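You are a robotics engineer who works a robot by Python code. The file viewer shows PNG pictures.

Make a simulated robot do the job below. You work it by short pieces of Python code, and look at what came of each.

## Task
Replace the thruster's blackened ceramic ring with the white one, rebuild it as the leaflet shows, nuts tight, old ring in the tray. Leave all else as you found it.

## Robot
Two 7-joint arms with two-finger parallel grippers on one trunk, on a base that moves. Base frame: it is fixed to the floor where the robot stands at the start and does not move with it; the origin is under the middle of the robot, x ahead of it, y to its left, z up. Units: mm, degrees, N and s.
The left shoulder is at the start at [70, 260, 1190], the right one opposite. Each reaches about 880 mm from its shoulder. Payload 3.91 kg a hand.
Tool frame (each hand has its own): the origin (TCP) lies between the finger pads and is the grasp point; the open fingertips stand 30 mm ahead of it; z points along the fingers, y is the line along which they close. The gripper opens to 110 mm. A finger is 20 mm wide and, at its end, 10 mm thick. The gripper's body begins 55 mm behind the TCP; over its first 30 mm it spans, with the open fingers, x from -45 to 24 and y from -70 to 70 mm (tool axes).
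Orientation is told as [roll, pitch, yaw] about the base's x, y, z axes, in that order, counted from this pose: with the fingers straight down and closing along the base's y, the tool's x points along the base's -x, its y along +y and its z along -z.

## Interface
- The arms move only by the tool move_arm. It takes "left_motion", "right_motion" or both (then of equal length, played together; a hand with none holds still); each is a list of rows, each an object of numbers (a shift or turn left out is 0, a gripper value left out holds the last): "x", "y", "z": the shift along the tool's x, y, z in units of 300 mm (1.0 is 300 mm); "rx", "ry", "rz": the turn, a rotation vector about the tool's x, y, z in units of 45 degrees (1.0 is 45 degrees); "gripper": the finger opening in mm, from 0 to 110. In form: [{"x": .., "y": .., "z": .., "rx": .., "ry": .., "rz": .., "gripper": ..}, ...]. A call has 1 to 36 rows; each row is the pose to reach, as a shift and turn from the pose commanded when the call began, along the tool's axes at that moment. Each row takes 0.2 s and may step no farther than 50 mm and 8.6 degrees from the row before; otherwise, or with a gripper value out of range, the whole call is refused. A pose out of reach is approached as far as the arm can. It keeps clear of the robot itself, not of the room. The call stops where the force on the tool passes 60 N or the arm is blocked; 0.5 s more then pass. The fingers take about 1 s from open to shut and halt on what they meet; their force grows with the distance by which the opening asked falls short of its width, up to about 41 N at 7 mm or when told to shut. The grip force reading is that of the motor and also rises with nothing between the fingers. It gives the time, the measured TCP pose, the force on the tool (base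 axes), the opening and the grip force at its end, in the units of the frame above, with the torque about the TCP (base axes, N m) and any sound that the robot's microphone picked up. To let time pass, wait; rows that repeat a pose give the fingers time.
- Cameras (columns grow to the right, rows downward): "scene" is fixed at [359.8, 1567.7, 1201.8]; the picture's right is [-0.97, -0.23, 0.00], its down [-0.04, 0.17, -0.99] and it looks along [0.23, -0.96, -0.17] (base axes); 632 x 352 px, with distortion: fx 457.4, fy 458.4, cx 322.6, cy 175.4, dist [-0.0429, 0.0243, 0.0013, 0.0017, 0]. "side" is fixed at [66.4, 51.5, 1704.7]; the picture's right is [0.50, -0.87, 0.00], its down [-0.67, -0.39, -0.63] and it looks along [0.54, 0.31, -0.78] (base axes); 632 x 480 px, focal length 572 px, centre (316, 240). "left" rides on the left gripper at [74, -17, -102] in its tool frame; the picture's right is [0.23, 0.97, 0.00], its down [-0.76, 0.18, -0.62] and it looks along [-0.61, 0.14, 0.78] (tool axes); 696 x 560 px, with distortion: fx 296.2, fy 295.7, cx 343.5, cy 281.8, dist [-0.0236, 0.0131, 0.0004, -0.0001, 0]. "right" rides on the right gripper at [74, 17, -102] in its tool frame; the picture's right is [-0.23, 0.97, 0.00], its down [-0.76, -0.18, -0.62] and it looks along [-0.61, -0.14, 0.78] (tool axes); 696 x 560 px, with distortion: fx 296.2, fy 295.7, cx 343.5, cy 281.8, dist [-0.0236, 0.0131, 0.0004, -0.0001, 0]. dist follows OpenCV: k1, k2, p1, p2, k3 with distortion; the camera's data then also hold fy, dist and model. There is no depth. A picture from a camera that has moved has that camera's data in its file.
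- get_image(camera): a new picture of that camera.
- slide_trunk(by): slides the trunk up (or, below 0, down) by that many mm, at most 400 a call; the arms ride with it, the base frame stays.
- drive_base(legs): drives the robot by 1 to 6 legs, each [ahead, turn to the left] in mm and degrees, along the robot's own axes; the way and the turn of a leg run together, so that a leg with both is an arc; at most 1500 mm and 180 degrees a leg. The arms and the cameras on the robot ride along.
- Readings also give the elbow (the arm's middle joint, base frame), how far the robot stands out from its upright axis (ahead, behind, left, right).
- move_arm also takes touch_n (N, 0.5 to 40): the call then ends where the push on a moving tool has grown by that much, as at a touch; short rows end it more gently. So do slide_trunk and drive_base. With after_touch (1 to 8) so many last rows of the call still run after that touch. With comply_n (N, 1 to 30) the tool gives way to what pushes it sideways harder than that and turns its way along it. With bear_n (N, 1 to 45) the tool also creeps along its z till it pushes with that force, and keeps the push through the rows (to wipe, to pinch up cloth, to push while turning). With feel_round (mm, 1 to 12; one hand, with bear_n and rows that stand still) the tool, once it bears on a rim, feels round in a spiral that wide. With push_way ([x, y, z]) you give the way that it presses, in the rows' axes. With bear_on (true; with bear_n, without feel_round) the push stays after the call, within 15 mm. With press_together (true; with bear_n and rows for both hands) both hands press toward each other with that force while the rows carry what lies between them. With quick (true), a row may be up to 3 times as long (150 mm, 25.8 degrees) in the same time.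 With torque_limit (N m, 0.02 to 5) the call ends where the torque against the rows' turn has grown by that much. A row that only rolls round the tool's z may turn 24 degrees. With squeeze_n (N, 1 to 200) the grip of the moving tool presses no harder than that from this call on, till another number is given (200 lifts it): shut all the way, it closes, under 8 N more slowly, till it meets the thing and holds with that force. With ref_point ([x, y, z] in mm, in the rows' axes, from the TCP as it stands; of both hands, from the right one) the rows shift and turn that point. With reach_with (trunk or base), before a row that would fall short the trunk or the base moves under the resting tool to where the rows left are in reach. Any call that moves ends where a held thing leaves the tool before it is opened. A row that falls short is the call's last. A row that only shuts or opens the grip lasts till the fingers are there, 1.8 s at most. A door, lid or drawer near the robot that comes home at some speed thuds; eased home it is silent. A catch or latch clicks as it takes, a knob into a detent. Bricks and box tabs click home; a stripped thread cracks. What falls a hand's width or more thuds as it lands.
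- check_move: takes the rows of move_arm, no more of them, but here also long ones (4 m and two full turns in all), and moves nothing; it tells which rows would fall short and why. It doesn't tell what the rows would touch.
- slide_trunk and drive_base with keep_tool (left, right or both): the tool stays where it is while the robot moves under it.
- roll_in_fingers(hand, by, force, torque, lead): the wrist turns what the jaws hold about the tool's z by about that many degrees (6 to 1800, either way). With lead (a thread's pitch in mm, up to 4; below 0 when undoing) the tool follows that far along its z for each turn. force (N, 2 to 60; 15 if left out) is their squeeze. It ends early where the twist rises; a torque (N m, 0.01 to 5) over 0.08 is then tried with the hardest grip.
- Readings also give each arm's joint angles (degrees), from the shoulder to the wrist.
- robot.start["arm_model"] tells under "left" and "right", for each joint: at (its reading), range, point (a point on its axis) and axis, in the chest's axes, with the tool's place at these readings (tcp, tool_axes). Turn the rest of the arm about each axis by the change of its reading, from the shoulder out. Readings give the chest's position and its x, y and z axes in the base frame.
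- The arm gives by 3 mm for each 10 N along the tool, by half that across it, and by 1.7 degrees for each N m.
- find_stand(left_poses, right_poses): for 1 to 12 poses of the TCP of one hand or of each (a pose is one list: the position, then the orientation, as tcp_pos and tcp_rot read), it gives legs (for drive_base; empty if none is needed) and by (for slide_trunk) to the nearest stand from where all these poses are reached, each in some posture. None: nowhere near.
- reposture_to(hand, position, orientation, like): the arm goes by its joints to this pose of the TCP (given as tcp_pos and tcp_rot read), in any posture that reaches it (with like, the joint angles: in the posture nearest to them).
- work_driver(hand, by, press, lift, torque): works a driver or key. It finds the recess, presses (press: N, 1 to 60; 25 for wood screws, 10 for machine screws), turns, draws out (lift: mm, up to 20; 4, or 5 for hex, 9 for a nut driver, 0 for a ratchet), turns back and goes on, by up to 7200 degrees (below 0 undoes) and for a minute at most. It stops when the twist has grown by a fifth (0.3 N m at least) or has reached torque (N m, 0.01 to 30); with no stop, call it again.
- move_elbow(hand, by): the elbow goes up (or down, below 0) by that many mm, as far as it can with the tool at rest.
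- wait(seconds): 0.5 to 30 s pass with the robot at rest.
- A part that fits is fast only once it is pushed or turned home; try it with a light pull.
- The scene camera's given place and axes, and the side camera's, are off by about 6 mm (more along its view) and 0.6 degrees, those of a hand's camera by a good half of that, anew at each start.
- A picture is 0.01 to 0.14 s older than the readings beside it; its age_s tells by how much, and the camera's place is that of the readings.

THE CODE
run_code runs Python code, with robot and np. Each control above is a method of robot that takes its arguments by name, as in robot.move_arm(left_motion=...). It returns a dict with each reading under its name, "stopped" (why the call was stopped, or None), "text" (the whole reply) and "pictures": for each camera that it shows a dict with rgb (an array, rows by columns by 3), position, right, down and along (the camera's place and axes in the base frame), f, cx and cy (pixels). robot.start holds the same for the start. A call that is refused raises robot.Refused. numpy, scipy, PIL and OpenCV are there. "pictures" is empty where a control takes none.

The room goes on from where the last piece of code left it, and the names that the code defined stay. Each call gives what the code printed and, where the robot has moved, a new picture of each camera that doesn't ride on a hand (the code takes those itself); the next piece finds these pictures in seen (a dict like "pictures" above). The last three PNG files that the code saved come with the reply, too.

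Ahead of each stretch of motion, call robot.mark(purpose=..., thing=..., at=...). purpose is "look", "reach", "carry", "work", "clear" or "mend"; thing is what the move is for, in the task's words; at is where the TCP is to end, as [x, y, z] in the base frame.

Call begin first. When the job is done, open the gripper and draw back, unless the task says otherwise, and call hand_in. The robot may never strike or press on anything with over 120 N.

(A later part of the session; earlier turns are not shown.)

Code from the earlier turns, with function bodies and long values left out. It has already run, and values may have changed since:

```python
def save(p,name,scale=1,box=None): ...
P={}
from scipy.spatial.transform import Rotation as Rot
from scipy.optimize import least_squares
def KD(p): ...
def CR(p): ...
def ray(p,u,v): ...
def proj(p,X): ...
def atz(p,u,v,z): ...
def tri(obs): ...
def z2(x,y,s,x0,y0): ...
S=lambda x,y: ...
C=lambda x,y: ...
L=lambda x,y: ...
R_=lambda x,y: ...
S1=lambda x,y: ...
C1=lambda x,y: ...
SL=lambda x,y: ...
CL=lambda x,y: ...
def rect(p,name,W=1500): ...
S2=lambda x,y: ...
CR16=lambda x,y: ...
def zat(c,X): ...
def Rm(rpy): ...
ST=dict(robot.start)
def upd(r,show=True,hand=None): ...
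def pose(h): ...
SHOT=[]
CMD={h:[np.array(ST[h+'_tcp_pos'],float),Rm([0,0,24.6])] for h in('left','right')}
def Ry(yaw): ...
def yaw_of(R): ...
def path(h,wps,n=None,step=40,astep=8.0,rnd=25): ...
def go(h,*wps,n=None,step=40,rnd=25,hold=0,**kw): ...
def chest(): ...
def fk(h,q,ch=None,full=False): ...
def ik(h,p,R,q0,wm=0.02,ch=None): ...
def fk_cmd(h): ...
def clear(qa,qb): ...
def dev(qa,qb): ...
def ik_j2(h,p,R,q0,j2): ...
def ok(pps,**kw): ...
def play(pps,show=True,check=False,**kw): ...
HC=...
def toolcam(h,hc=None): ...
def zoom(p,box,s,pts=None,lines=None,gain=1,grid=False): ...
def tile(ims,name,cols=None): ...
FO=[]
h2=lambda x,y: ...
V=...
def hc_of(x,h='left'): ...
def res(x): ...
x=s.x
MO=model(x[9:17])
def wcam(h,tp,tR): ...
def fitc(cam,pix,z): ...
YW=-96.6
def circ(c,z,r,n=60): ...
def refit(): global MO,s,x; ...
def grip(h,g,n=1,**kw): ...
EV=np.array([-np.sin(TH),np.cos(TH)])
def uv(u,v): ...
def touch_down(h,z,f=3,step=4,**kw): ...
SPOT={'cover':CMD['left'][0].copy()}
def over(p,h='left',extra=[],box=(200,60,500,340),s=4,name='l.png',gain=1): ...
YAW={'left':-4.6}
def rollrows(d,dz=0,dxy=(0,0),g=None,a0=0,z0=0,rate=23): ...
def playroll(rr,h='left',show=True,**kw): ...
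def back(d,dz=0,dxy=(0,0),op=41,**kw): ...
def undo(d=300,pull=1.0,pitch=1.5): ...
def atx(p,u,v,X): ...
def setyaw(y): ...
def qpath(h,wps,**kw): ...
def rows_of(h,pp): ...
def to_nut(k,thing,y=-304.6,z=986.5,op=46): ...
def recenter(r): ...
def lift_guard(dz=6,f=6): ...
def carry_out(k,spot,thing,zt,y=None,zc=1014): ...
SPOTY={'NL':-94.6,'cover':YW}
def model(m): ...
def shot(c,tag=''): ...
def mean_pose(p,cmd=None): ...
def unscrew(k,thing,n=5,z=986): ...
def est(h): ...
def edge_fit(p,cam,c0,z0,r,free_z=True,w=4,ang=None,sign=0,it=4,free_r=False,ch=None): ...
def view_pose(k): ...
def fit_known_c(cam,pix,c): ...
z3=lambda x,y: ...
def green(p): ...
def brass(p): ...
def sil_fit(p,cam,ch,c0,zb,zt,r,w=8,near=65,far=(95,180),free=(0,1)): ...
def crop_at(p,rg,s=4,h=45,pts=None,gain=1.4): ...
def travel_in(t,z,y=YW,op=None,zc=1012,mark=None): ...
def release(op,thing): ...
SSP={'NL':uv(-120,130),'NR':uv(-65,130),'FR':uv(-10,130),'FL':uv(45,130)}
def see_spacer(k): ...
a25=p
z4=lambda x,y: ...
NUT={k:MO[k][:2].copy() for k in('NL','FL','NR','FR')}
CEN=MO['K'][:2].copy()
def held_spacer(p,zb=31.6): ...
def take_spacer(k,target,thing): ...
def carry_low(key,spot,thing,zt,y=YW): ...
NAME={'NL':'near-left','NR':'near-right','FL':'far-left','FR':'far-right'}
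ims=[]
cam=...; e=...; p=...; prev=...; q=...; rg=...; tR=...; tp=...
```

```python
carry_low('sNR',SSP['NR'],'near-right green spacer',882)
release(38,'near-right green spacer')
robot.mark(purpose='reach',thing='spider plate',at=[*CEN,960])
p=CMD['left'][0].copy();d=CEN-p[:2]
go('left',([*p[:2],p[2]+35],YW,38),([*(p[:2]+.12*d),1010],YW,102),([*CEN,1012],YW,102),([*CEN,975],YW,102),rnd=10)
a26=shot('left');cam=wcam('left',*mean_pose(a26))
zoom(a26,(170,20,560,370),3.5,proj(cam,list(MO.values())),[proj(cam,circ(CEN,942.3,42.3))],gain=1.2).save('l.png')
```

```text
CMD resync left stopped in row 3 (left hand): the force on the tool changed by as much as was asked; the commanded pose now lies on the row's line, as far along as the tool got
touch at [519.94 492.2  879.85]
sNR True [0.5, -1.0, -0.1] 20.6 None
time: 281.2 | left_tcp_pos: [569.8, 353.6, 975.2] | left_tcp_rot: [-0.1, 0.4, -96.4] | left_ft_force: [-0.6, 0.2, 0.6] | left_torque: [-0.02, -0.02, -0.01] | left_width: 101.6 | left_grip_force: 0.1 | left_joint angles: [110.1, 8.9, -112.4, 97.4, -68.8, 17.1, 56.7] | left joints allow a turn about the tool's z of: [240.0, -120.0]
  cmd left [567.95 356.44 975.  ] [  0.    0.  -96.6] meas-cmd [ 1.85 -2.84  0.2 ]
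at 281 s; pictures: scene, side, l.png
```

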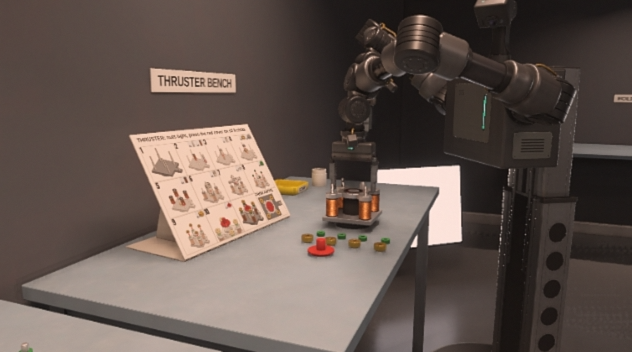

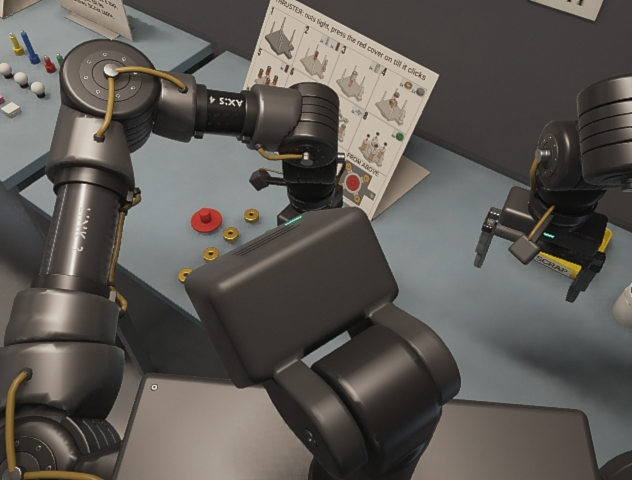

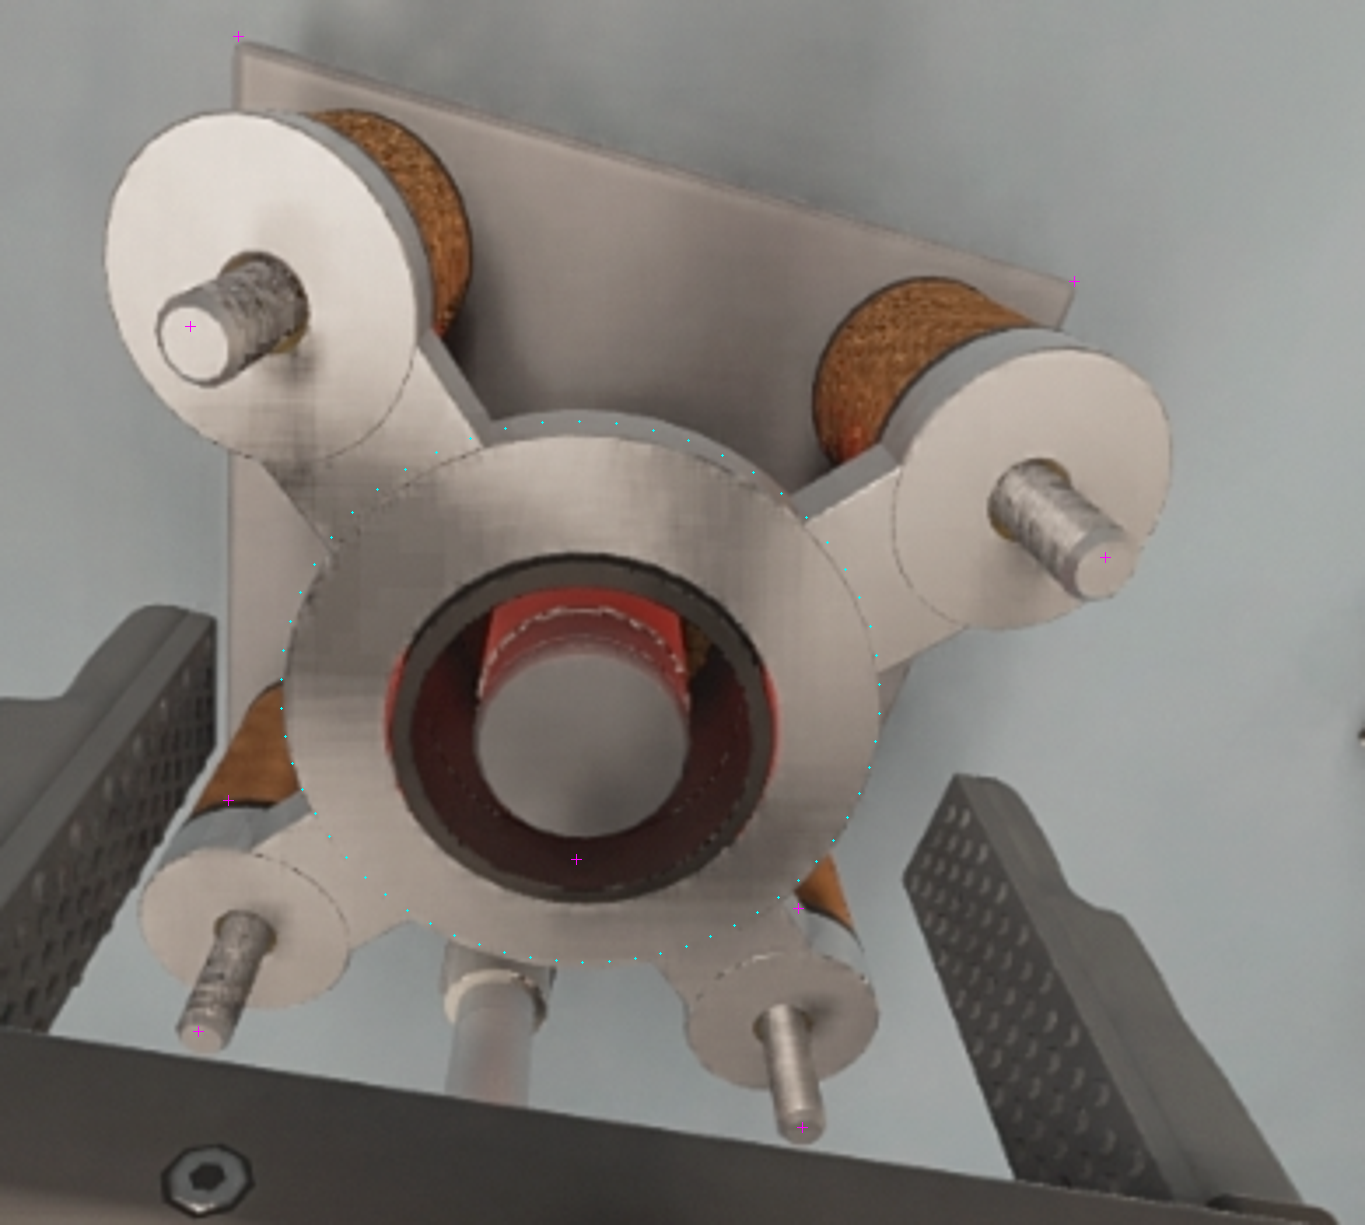

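```python
z35=lambda x,y:z2(x,y,3.5,170,20)
V.append((a26,dict(NL=z35(193,342),FL=z35(1106,568),NR=z35(201,1040),FR=z35(803,1134),cNL=z35(238,45),cFL=z35(1075,288))))
for w,sy,sx,X,Y in[(101.6,-1,1,215,619),(101.6,1,1,954,773),(101.6,1,-1,902,880)]: FO.append((w,sy,sx,*z35(X,Y)))
tp,tR=refit();NUT={k:MO[k][:2].copy() for k in('NL','FL','NR','FR')};CEN=MO['K'][:2].copy()
cam=wcam('left',tp,tR);print(CMD['left'][0],(MO['K']-tp)@tR)
pix=[z35(*q) for q in[(284,700),(332,555),(482,447),(590,435),(700,455),(805,522),(879,700),(840,850),(660,958),(560,962),(415,920),(305,800)]]
print('hub',fit_known_c(cam,pix,CEN),fitc(cam,pix,943))
pix=[z35(*q) for q in[(385,720),(440,612),(580,552),(720,605),(780,720),(730,845),(585,904),(440,850)]]
print('hole',fit_known_c(cam,pix,CEN),fitc(cam,pix,943))
print('ring inner',fit_known_c(cam,[z35(*q) for q in[(412,735),(465,628),(580,586),(700,632),(752,735),(700,845),(585,888),(460,840)]],CEN))
print('pole',fit_known_c(cam,[z35(*q) for q in[(476,745),(510,678),(582,652),(660,680),(688,745),(660,808),(582,838),(505,808)]],CEN))
print('boss NL',fit_known_c(cam,[z35(*q) for q in[(105,250),(140,152),(240,112),(350,165),(417,310),(390,410),(300,461),(170,410)]],NUT['NL']))
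```

```text
[-0.36  2.54  1.62  0.09  0.04 -0.15  2.49 10.04 29.96] [0.32 0.19 0.66 0.05 0.08 0.07 0.29 0.08 0.49]
[567.97 356.33  -6.67  46.48 966.76 972.62  66.7  878.69] [0.28 0.28 0.08 0.13 0.67 0.72 0.17 0.74]
147.33119113184136 115
pose [569.12 354.65 973.75] [ -0.     0.41 -96.48] [-0.28  0.89 -0.53 -0.02 -0.02 -0.03]
[567.95 356.44 975.  ] [ 1.53 -1.33  1.15]
hub (array([942.09,  42.21]), np.float64(1.3440552610834757)) [568.19 356.85  41.93]
hole (array([943.12,  27.96]), np.float64(0.5514948089072043)) [568.06 356.28  27.98]
ring inner (array([943.95,  24.  ]), np.float64(0.192127988283044))
pole (array([943.51,  15.02]), np.float64(0.2659484690552656))
boss NL (array([942.15,  16.91]), np.float64(0.2637099637585294))
at 281 s; pictures: none, as the robot has not moved
```

```python
CMD['left']=[tp.copy(),tR.copy()];YS=-96.65
pp=path('left',[([*CEN,958],YS,96)],step=10);pp+=[(pp[-1][0],pp[-1][1],0)]*4
r=play({'left':pp});setyaw(YS)
s0=shot('left');c=recenter(r)
robot.mark(purpose='carry',thing='spider plate',at=[*CEN,1012])
t=CEN+c
pp=[(np.r_[t,958+4*k],Ry(YS),None) for k in range(1,5)]
r=play({'left':pp},touch_n=10)
s1=shot('left');sc=shot('scene')
tile([zoom(s0,(150,20,560,370),2),zoom(s1,(150,20,560,370),2)],'l.png');zoom(sc,(310,160,395,240),10).save('sc.png')
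```

```text
time: 283.7 | left_tcp_pos: [569.5, 357.9, 958.9] | left_tcp_rot: [0.1, -0.1, -96.9] | left_ft_force: [-0.5, 0.1, 0.1] | left_mean force: [-0.31, -0.04, 0.22] | left_torque: [0.04, -0.01, 0.05] | left_width: 83.6 | left_grip_force: 40.7 | left_joint angles: [108.3, 9.3, -113.0, 97.4, -67.9, 15.3, 56.0] | left joints allow a turn about the tool's z of: [240.0, -120.0]
  cmd left [567.97 356.33 958.  ] [  0.     0.   -96.65] meas-cmd [1.53 1.57 0.9 ]
time: 285.3 | left_tcp_pos: [569.3, 356.8, 974.9] | left_tcp_rot: [0.1, -0.1, -96.9] | left_ft_force: [0.3, -0.2, -1.9] | left_torque: [-0.03, 0.01, 0.01] | left_width: 83.6 | left_grip_force: 41.0 | left_joint angles: [110.0, 9.5, -111.9, 97.6, -69.0, 17.1, 56.0] | left joints allow a turn about the tool's z of: [240.0, -120.0]
  cmd left [567.93 356.34 974.  ] [  0.     0.   -96.65] meas-cmd [1.37 0.46 0.9 ]
at 285 s; pictures: scene, side, l.png, sc.png
```

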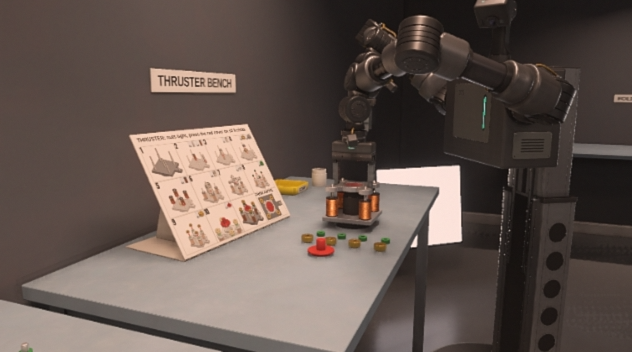

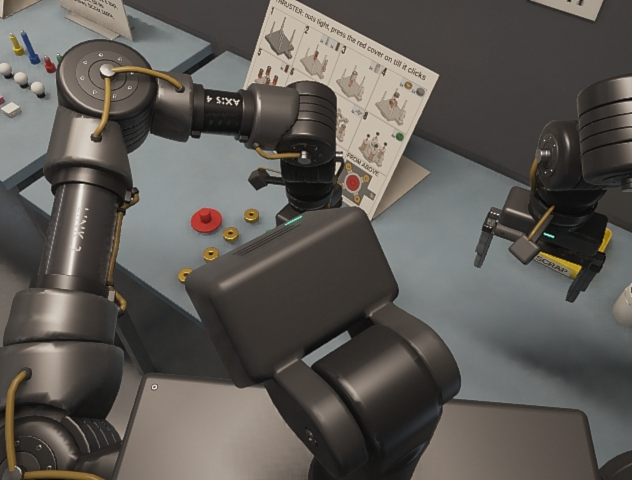

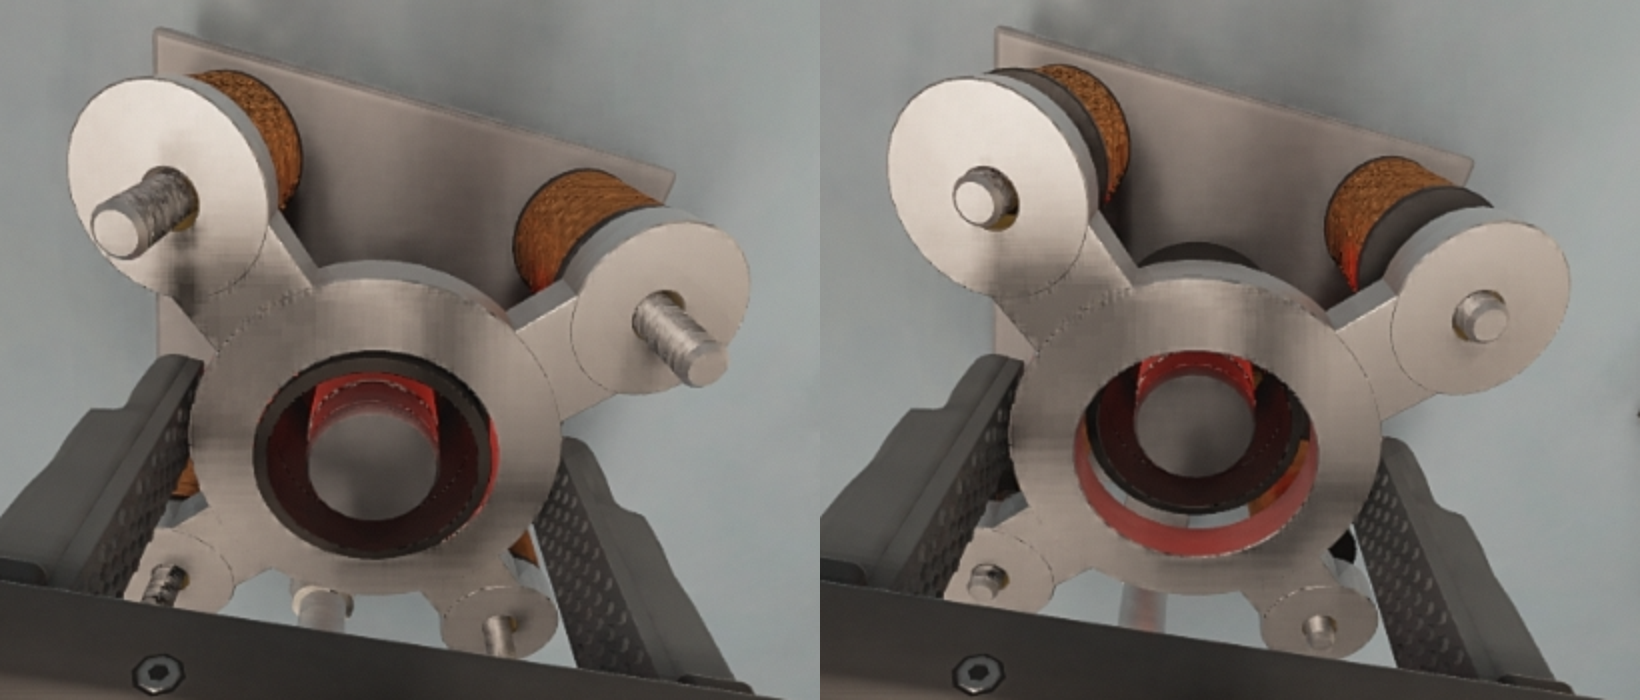

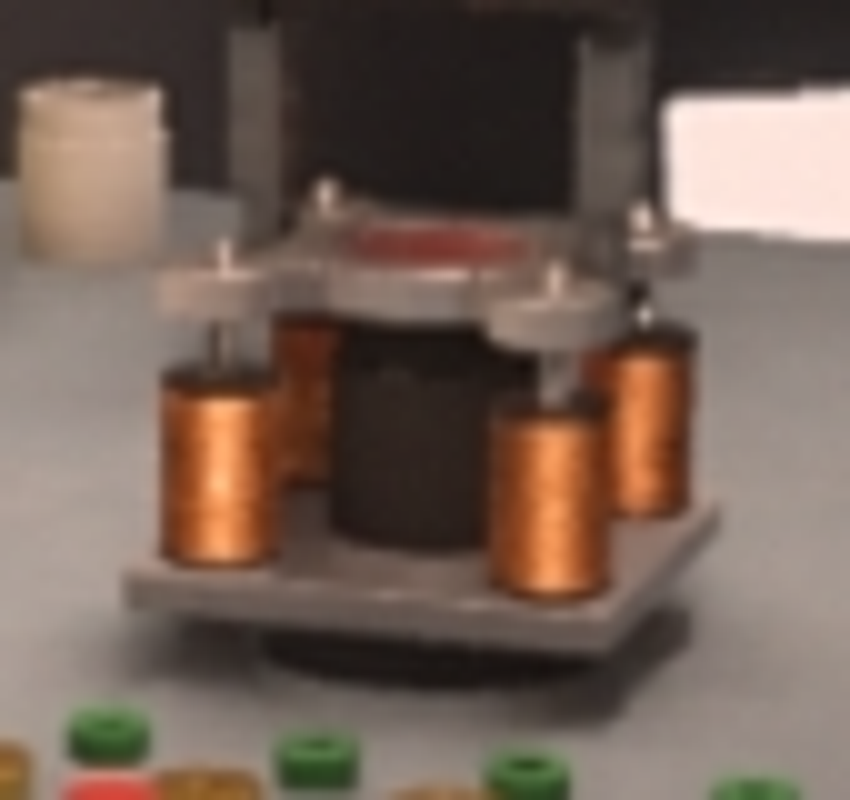

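```python
go('left',([*t,1003],),step=12,show=False);s2=shot('left');print(ST['left_ft_force'],ST['left_width'])
SP_T=t.copy()
pr=shot('right');tp,tR=mean_pose(pr);CMD['right']=[tp,tR];print(tp,yaw_of(tR))
YAW['right']=2.7
# white ring and tray from the right camera's two earlier views
PR=[p for p in SHOT if p['cam']=='right']
o1=z2(126,489,1.5,0,0);o2=z2(366,481,1.5,0,0)
print('ring top',tri([(PR[0],*o1),(PR[1],*o2),(P['scene'],*z2(308,145,16,300,160))]))
pp=path('right',[([575,250,1070],-60),([*CEN,1030],YS),([*CEN,942],YS),([*CEN,1045],YS),([700,150,1045],YS),([875,-10,980],YS),([875,-10,915],YS),([875,-10,980],YS)])
for i in range(0,1):
    wp=[([575,250,1070],-60),([*CEN,1030],YS),([*CEN,942],YS),([*CEN,1045],YS),([700,150,1045],YS),([875,-10,980],YS),([875,-10,915],YS),([875,-10,980],YS),([790,-150,980],YS),([790,-150,915],YS),([790,-150,1045],YS),([650,150,1045],YS)]
    play({'right':[(np.array(p,float),Ry(y),None) for p,y in wp]},check=True)
zoom(s2,(150,20,560,370),3).save('l.png');save(pr,'r.png',2)
```

```text
[0.3, 1.2, -2.3] 83.6
[ 580.56   36.26 1115.21] [-0.01 -0.05  2.8 ]
ring top (array([ 780.96, -146.36,  919.95]), array([6.09, 1.34, 5.93]))
right hand would fall short: row 1, 2, 3, 4, 5 (row 1: the arm would meet the other arm; short by 26.0 mm and 8.0 degrees; another posture of the arm reaches the last pose; with reach_with the robot looks for a place from which the rows are in reach)
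at 287 s; pictures: scene, side, l.png, r.png
```

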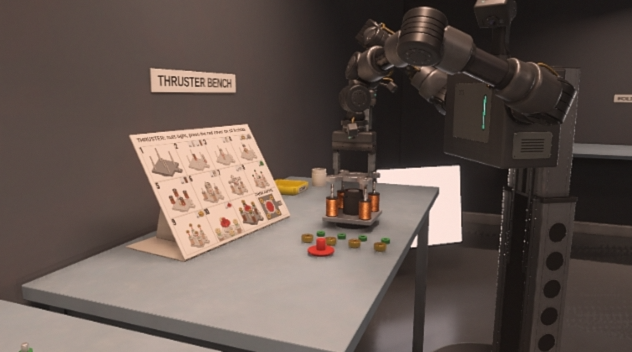

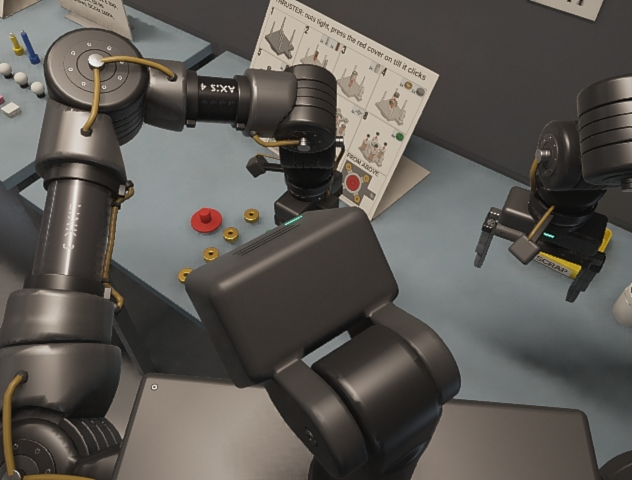

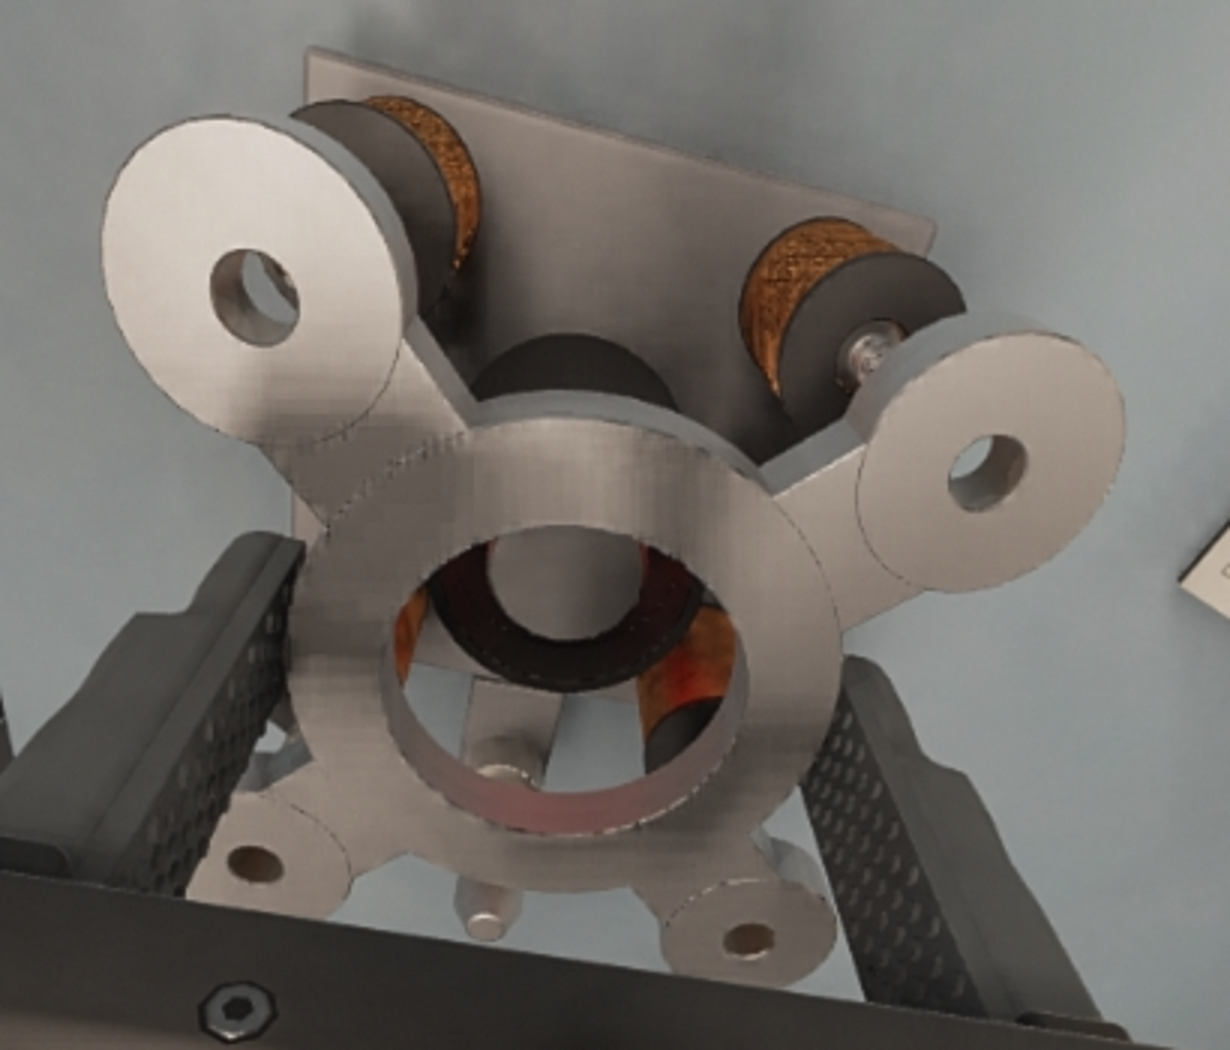

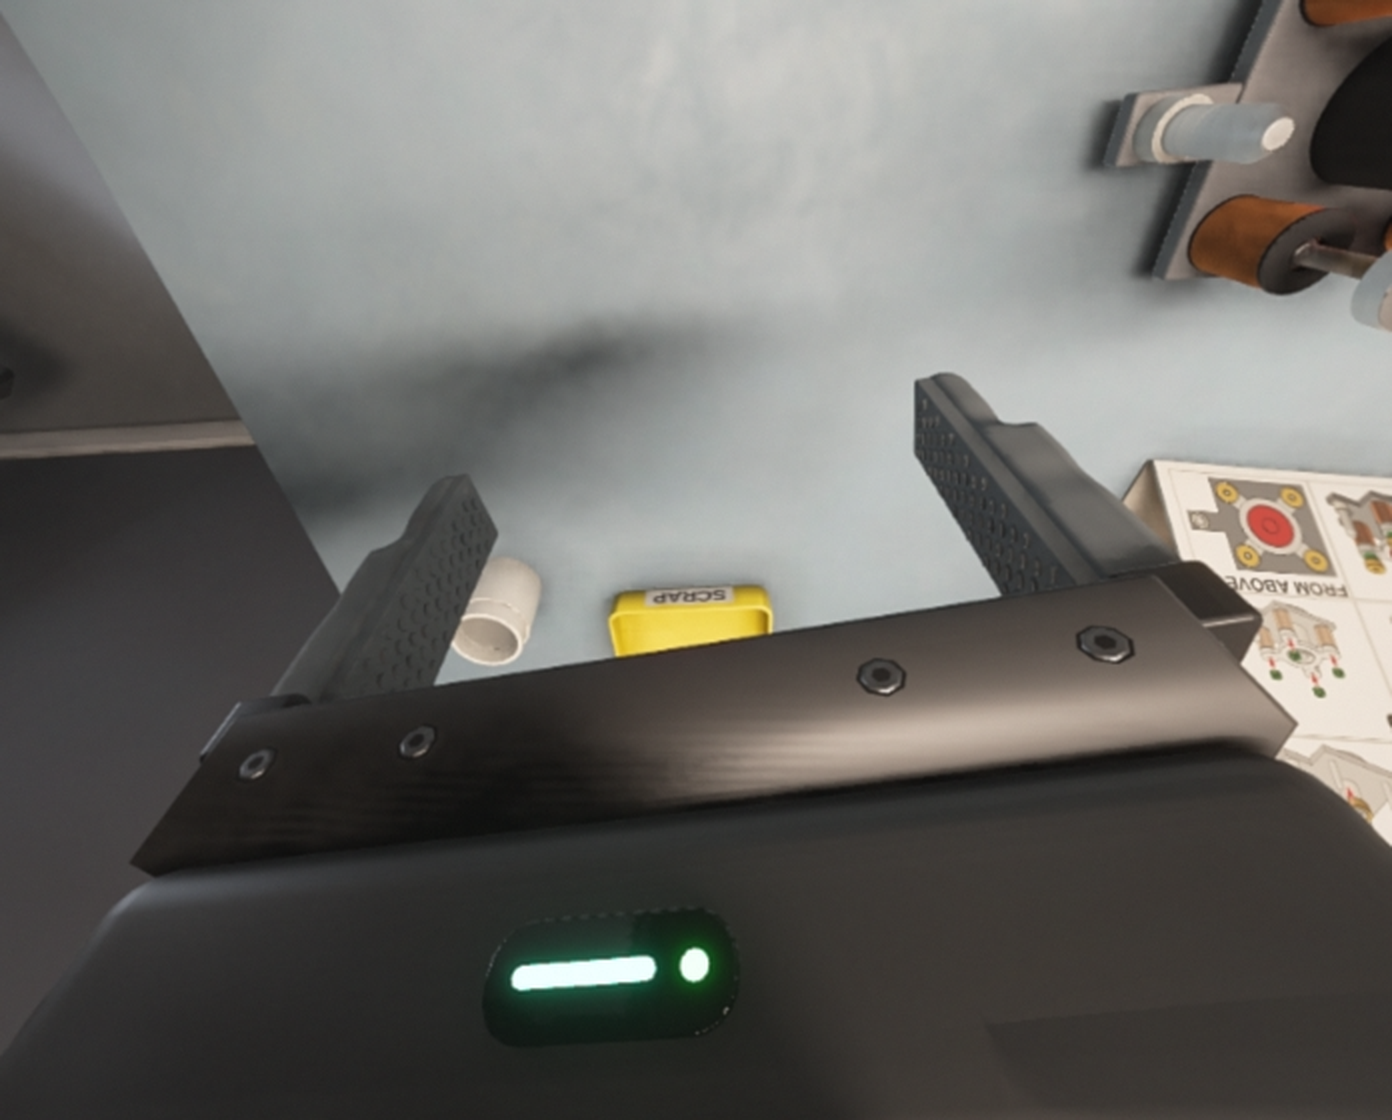

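```python
WAIT=np.r_[uv(-50,250),1020]
pl_=path('left',[([*t,1020],YS),(WAIT,YS)],step=30,rnd=12)
pr_=path('right',[([578,150,1080],-55,80),([*CEN,1025],YS,80)],n=18)
robot.mark(purpose='reach',thing='blackened ring',at=[*CEN,1025])
play({'left':pl_,'right':pr_});YAW['right']=YS
b2=shot('right');cam=wcam('right',*mean_pose(b2))
zoom(b2,(170,0,560,350),3.5,proj(cam,list(MO.values())),[proj(cam,circ(CEN,943,27))],gain=1.2).save('r.png')
```

```text
time: 290.8 | left_tcp_pos: [547.1, 612.4, 1021.1] | left_tcp_rot: [0.1, -0.1, -96.9] | left_ft_force: [0.7, 0.6, -3.4] | left_torque: [0.0, -0.02, -0.01] | left_width: 83.6 | left_grip_force: 41.0 | left_joint angles: [117.0, 29.2, -126.6, 80.5, -71.3, 26.7, 16.7] | right_tcp_pos: [567.2, 356.8, 1024.3] | right_tcp_rot: [0.2, 0.1, -96.8] | right_ft_force: [0.1, -0.6, 0.5] | right_torque: [-0.01, -0.02, -0.02] | right_width: 80.1 | right_grip_force: 0.1 | right_joint angles: [114.0, -14.9, -110.2, 71.8, -71.8, 30.0, -61.2] | left joints allow a turn about the tool's z of: [190.0, -160.0] | right joints allow a turn about the tool's z of: [240.0, -120.0]
  cmd left [ 547.03  610.42 1020.  ] [  0.     0.   -96.65] meas-cmd [0.07 1.98 1.1 ]
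  cmd right [ 567.97  356.33 1025.  ] [  0.     0.   -96.65] meas-cmd [-0.77  0.47 -0.7 ]
at 291 s; pictures: scene, side, r.png
```

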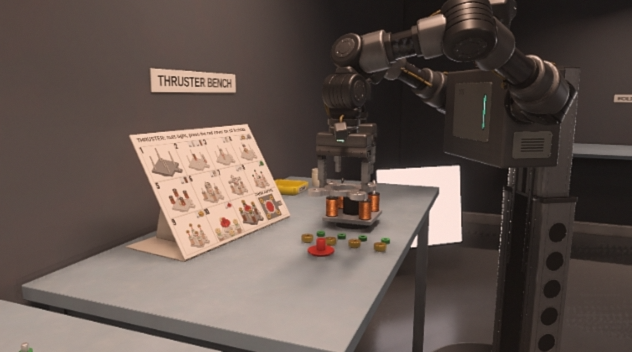

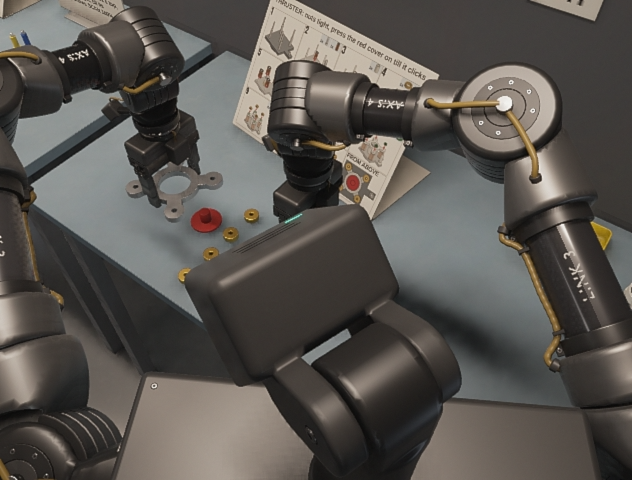

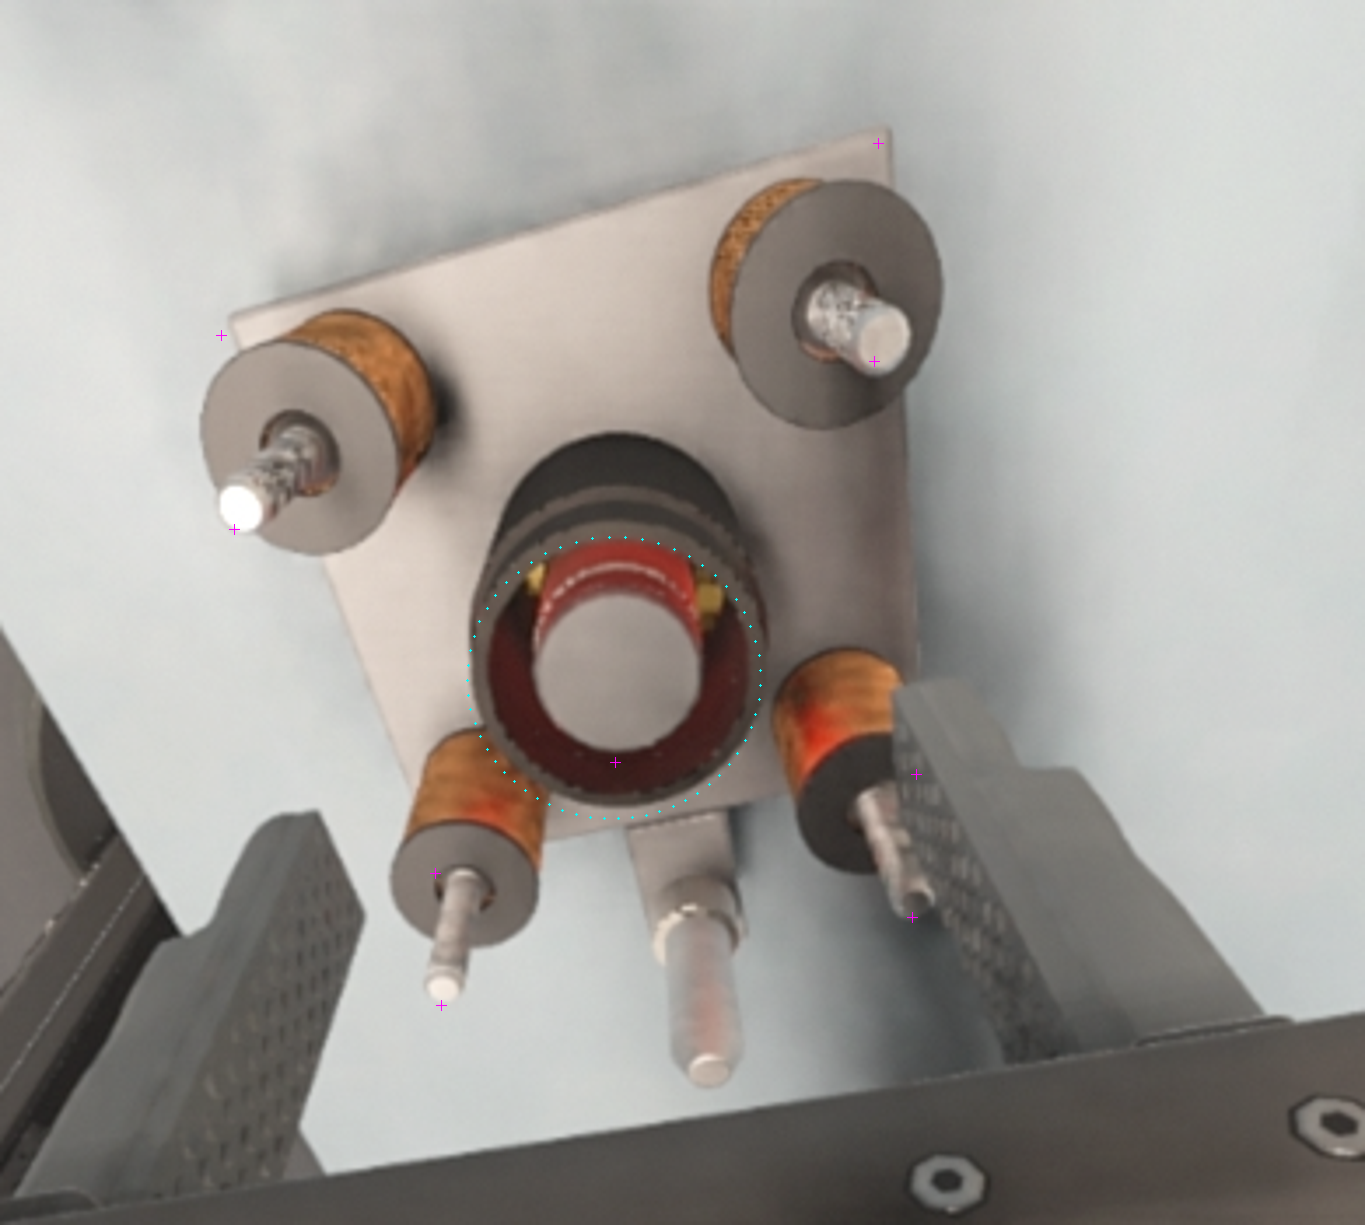

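```python
z35=lambda x,y:z2(x,y,3.5,170,0)
FOR=[(110.1,-1,1,*h2(468,475)),(110.1,-1,-1,*h2(498,533)),(110.1,1,1,*h2(915,380)),(110.1,1,-1,*h2(915,452)),(80.1,-1,1,*z35(317,811)),(80.1,-1,-1,*z35(366,915)),(80.1,1,1,*z35(892,691))]
P['right']['cam']='right'
h15=lambda x,y:z2(x,y,1.5,0,0);z6=lambda x,y:z2(x,y,6,530,190)
VR=[(P['right'],dict(NR=z6(535,465),FL=z6(778,755),cNR=z6(207,183),cNL=z6(817,124))),
    (PR[0],dict(NR=h15(604,393),NL=h15(706,421),FR=h15(561,471))),
    (pr,dict(cFR=h2(1170,279))),
    (b2,dict(NL=z35(241,509),FL=z35(885,339),NR=z35(443,990),FR=z35(916,901),cNL=z35(230,318),cFL=z35(890,129)))]
xr=np.zeros(6)
def resR(v):
    tcam=toolcam('right',hc_of(v,'right'));r=[v[:3]/3,v[3:6]/.35]
    for w,sy,sx,u_,v_ in FOR: r.append((proj(tcam,[sx*x[7],sy*(w+x[6])/2,x[8]])[0]-[u_,v_])/.5)
    for k,(p,ob) in enumerate(VR):
        d=v[6+6*k:12+6*k];tp,tR=mean_pose(p);tp=tp+d[:3];tR=Rot.from_rotvec(np.radians(d[3:])).as_matrix()@tR
        r+=[d[:3]/.9,d[3:]/.08]
        for n,q in ob.items(): r.append((proj(tcam,(MO[n]-tp)@tR)[0]-q)/.4)
    return np.concatenate(r)
def refitR():
    global xr
    xr=np.r_[xr,np.zeros(6+6*len(VR)-len(xr))];s_=least_squares(resR,xr);xr=s_.x
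    print(xr[:6],np.sqrt(np.diag(np.linalg.inv(s_.jac.T@s_.jac)))[:6],s_.cost*2,len(s_.fun)-len(xr));HC['right']=hc_of(xr,'right')
    tp,tR=mean_pose(VR[-1][0]);tp=tp+xr[-6:-3];tR=Rot.from_rotvec(np.radians(xr[-3:])).as_matrix()@tR;print('pose',tp,yaw_of(tR),xr[-6:]);return tp,tR
tp,tR=refitR();cam=wcam('right',tp,tR)
print('collar',fit_known_c(cam,[z35(*q) for q in[(474,670),(520,562),(620,521),(715,560),(762,660),(720,765),(620,806),(520,770)]],CEN))
print('shoulder',fit_known_c(cam,[z35(*q) for q in[(470,630),(510,535),(620,485),(725,530),(768,630)]],CEN))
print('foot',fitc(cam,[z35(*q) for q in[(497,520),(540,462),(620,432),(700,460),(738,515)]],878.7))
print('white',tri([(wcam('right',*mean_pose(PR[0])),*o1),(wcam('right',*mean_pose(pr)),*h2(487,640))]))
cpr=wcam('right',*mean_pose(pr));print(atz(cpr,*h2(487,640),915),atz(wcam('right',*mean_pose(PR[0])),*o1,915))
print('tray front corners',atz(cpr,*h2(610,615),880),atz(cpr,*h2(773,610),880))
```

```text
[-2.36  0.42 -2.2  -0.37 -0.13  0.16] [0.26 0.28 0.27 0.08 0.09 0.07] 79.99315252900789 42
pose [ 566.08  356.56 1024.6 ] [  0.13   0.08 -96.75] [-1.02  0.02 -0.42 -0.02  0.02  0.04]
collar (array([944.34,  26.61]), np.float64(0.6528936619752024))
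shoulder (array([928.53,  29.  ]), np.float64(0.20444029241083683))
foot [567.52 355.06  30.14]
white (array([ 793.42, -156.09,  911.71]), array([1.62, 1.62]))
[ 791.75 -152.96  915.  ] [ 787.54 -153.42  915.  ]
tray front corners [814.23 -69.26 880.  ] [830.8  57.6 880. ]
at 291 s; pictures: none, as the robot has not moved
```

```python
CMD['right']=[tp.copy(),tR.copy()]
robot.mark(purpose='reach',thing='blackened ring',at=[*CEN,943])
go('right',([*CEN,1000],YS,76),([*CEN,943],YS,76),step=25,show=False)
b3=shot('right');print(mean_pose(b3)[0])
r=grip('right',0,n=4,squeeze_n=25)
b4=shot('right')
F=np.array(r['right_mean force']);ey=CMD['right'][1][:,1];RT=CEN+(F@ey)*0.13*ey[:2]
robot.mark(purpose='carry',thing='blackened ring',at=[*RT,1048])
r=play({'right':[(np.r_[RT,943+4*k],Ry(YS),None) for k in range(1,5)]},touch_n=10)
b5=shot('right')
tile([zoom(b4,(150,0,560,370),2,gain=1.3),zoom(b5,(150,0,560,370),2,gain=1.3)],'r.png')
```

```text
[570.28 356.54 944.29]
time: 294.2 | right_tcp_pos: [570.7, 356.0, 944.1] | right_tcp_rot: [0.1, 0.0, -96.8] | right_ft_force: [-0.3, 0.5, 0.2] | right_mean force: [0.03, 0.32, 0.63] | right_torque: [0.02, 0.01, 0.01] | right_width: 57.5 | right_grip_force: 21.6 | right_joint angles: [105.4, -15.4, -114.0, 71.6, -67.5, 22.8, -60.3] | right joints allow a turn about the tool's z of: [240.0, -120.0]
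  cmd right [567.97 356.33 943.  ] [  0.     0.   -96.65] meas-cmd [ 2.73 -0.33  1.1 ]
time: 295.4 | right_tcp_pos: [571.7, 355.8, 959.7] | right_tcp_rot: [0.1, 0.0, -96.8] | right_ft_force: [-0.3, 0.0, -1.4] | right_torque: [-0.01, -0.02, 0.01] | right_width: 57.5 | right_grip_force: 21.0 | right_joint angles: [107.0, -15.1, -113.1, 72.1, -68.4, 23.9, -60.3] | right joints allow a turn about the tool's z of: [240.0, -120.0]
  cmd right [567.97 356.33 959.  ] [  0.     0.   -96.65] meas-cmd [ 3.73 -0.53  0.7 ]
at 295 s; pictures: scene, side, r.png
```

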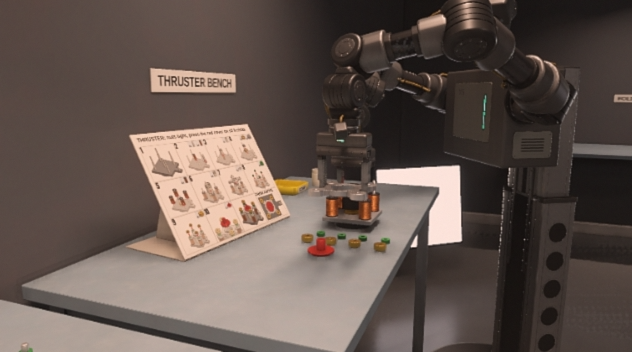

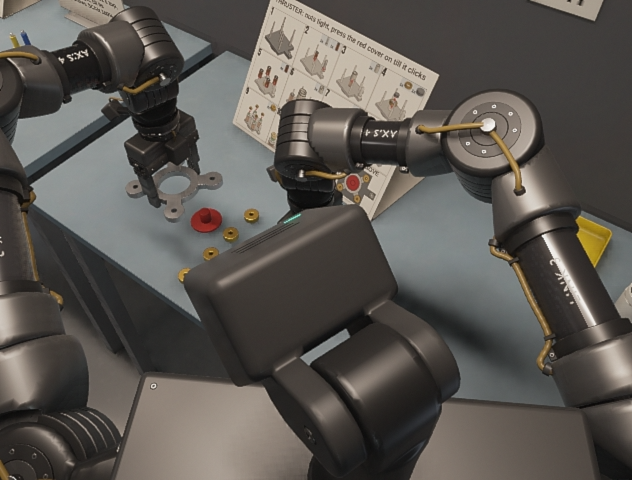

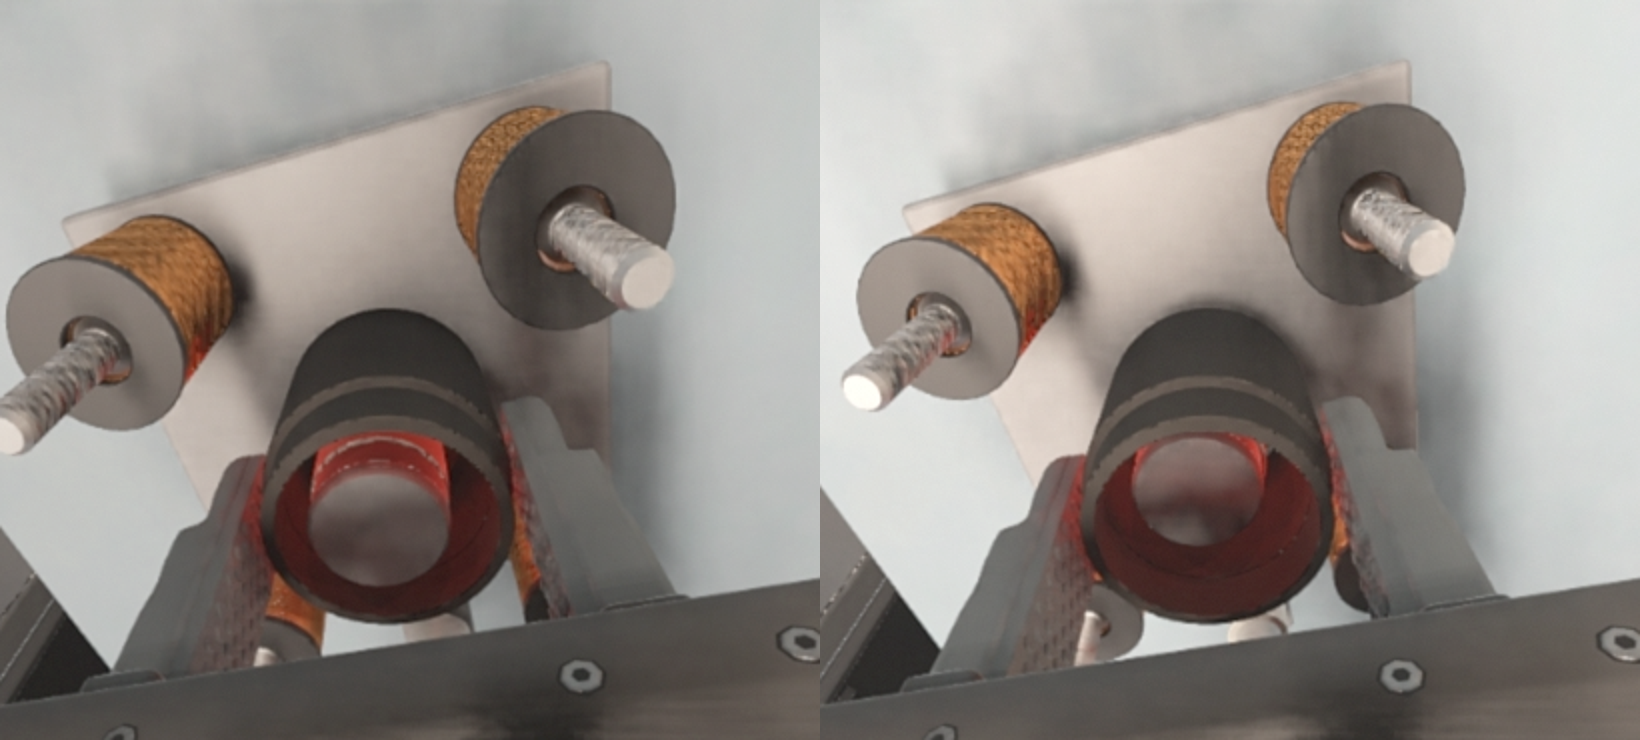

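```python
TRAY=np.array([878,-12.])
robot.mark(purpose='carry',thing='blackened ring',at=[*TRAY,918])
go('right',([*(RT-[1.5,0]),1052],),step=22,show=False)
b6=shot('right');print(ST['right_ft_force'],ST['right_width'])
go('right',([640,200,1052],),([*TRAY,1010],),([*TRAY,965],),rnd=25)
b7=shot('right');save(b7,'r.png',2);zoom(b6,(150,0,560,370),2.5,gain=1.3).save('r2.png')
```

```text
[-0.1, 0.0, -0.3] 57.5
time: 300.7 | right_tcp_pos: [881.6, -11.8, 967.8] | right_tcp_rot: [0.2, 0.1, -96.8] | right_ft_force: [-0.4, 0.1, 0.3] | right_torque: [0.0, 0.0, 0.02] | right_width: 57.5 | right_grip_force: 22.1 | right_joint angles: [108.9, 27.2, -132.6, 61.6, -67.5, 30.3, -114.5] | right joints allow a turn about the tool's z of: [290.0, -60.0]
  cmd right [878. -12. 965.] [  0.     0.   -96.65] meas-cmd [3.6 0.2 2.8]
at 301 s; pictures: scene, side, r.png, r2.png
```

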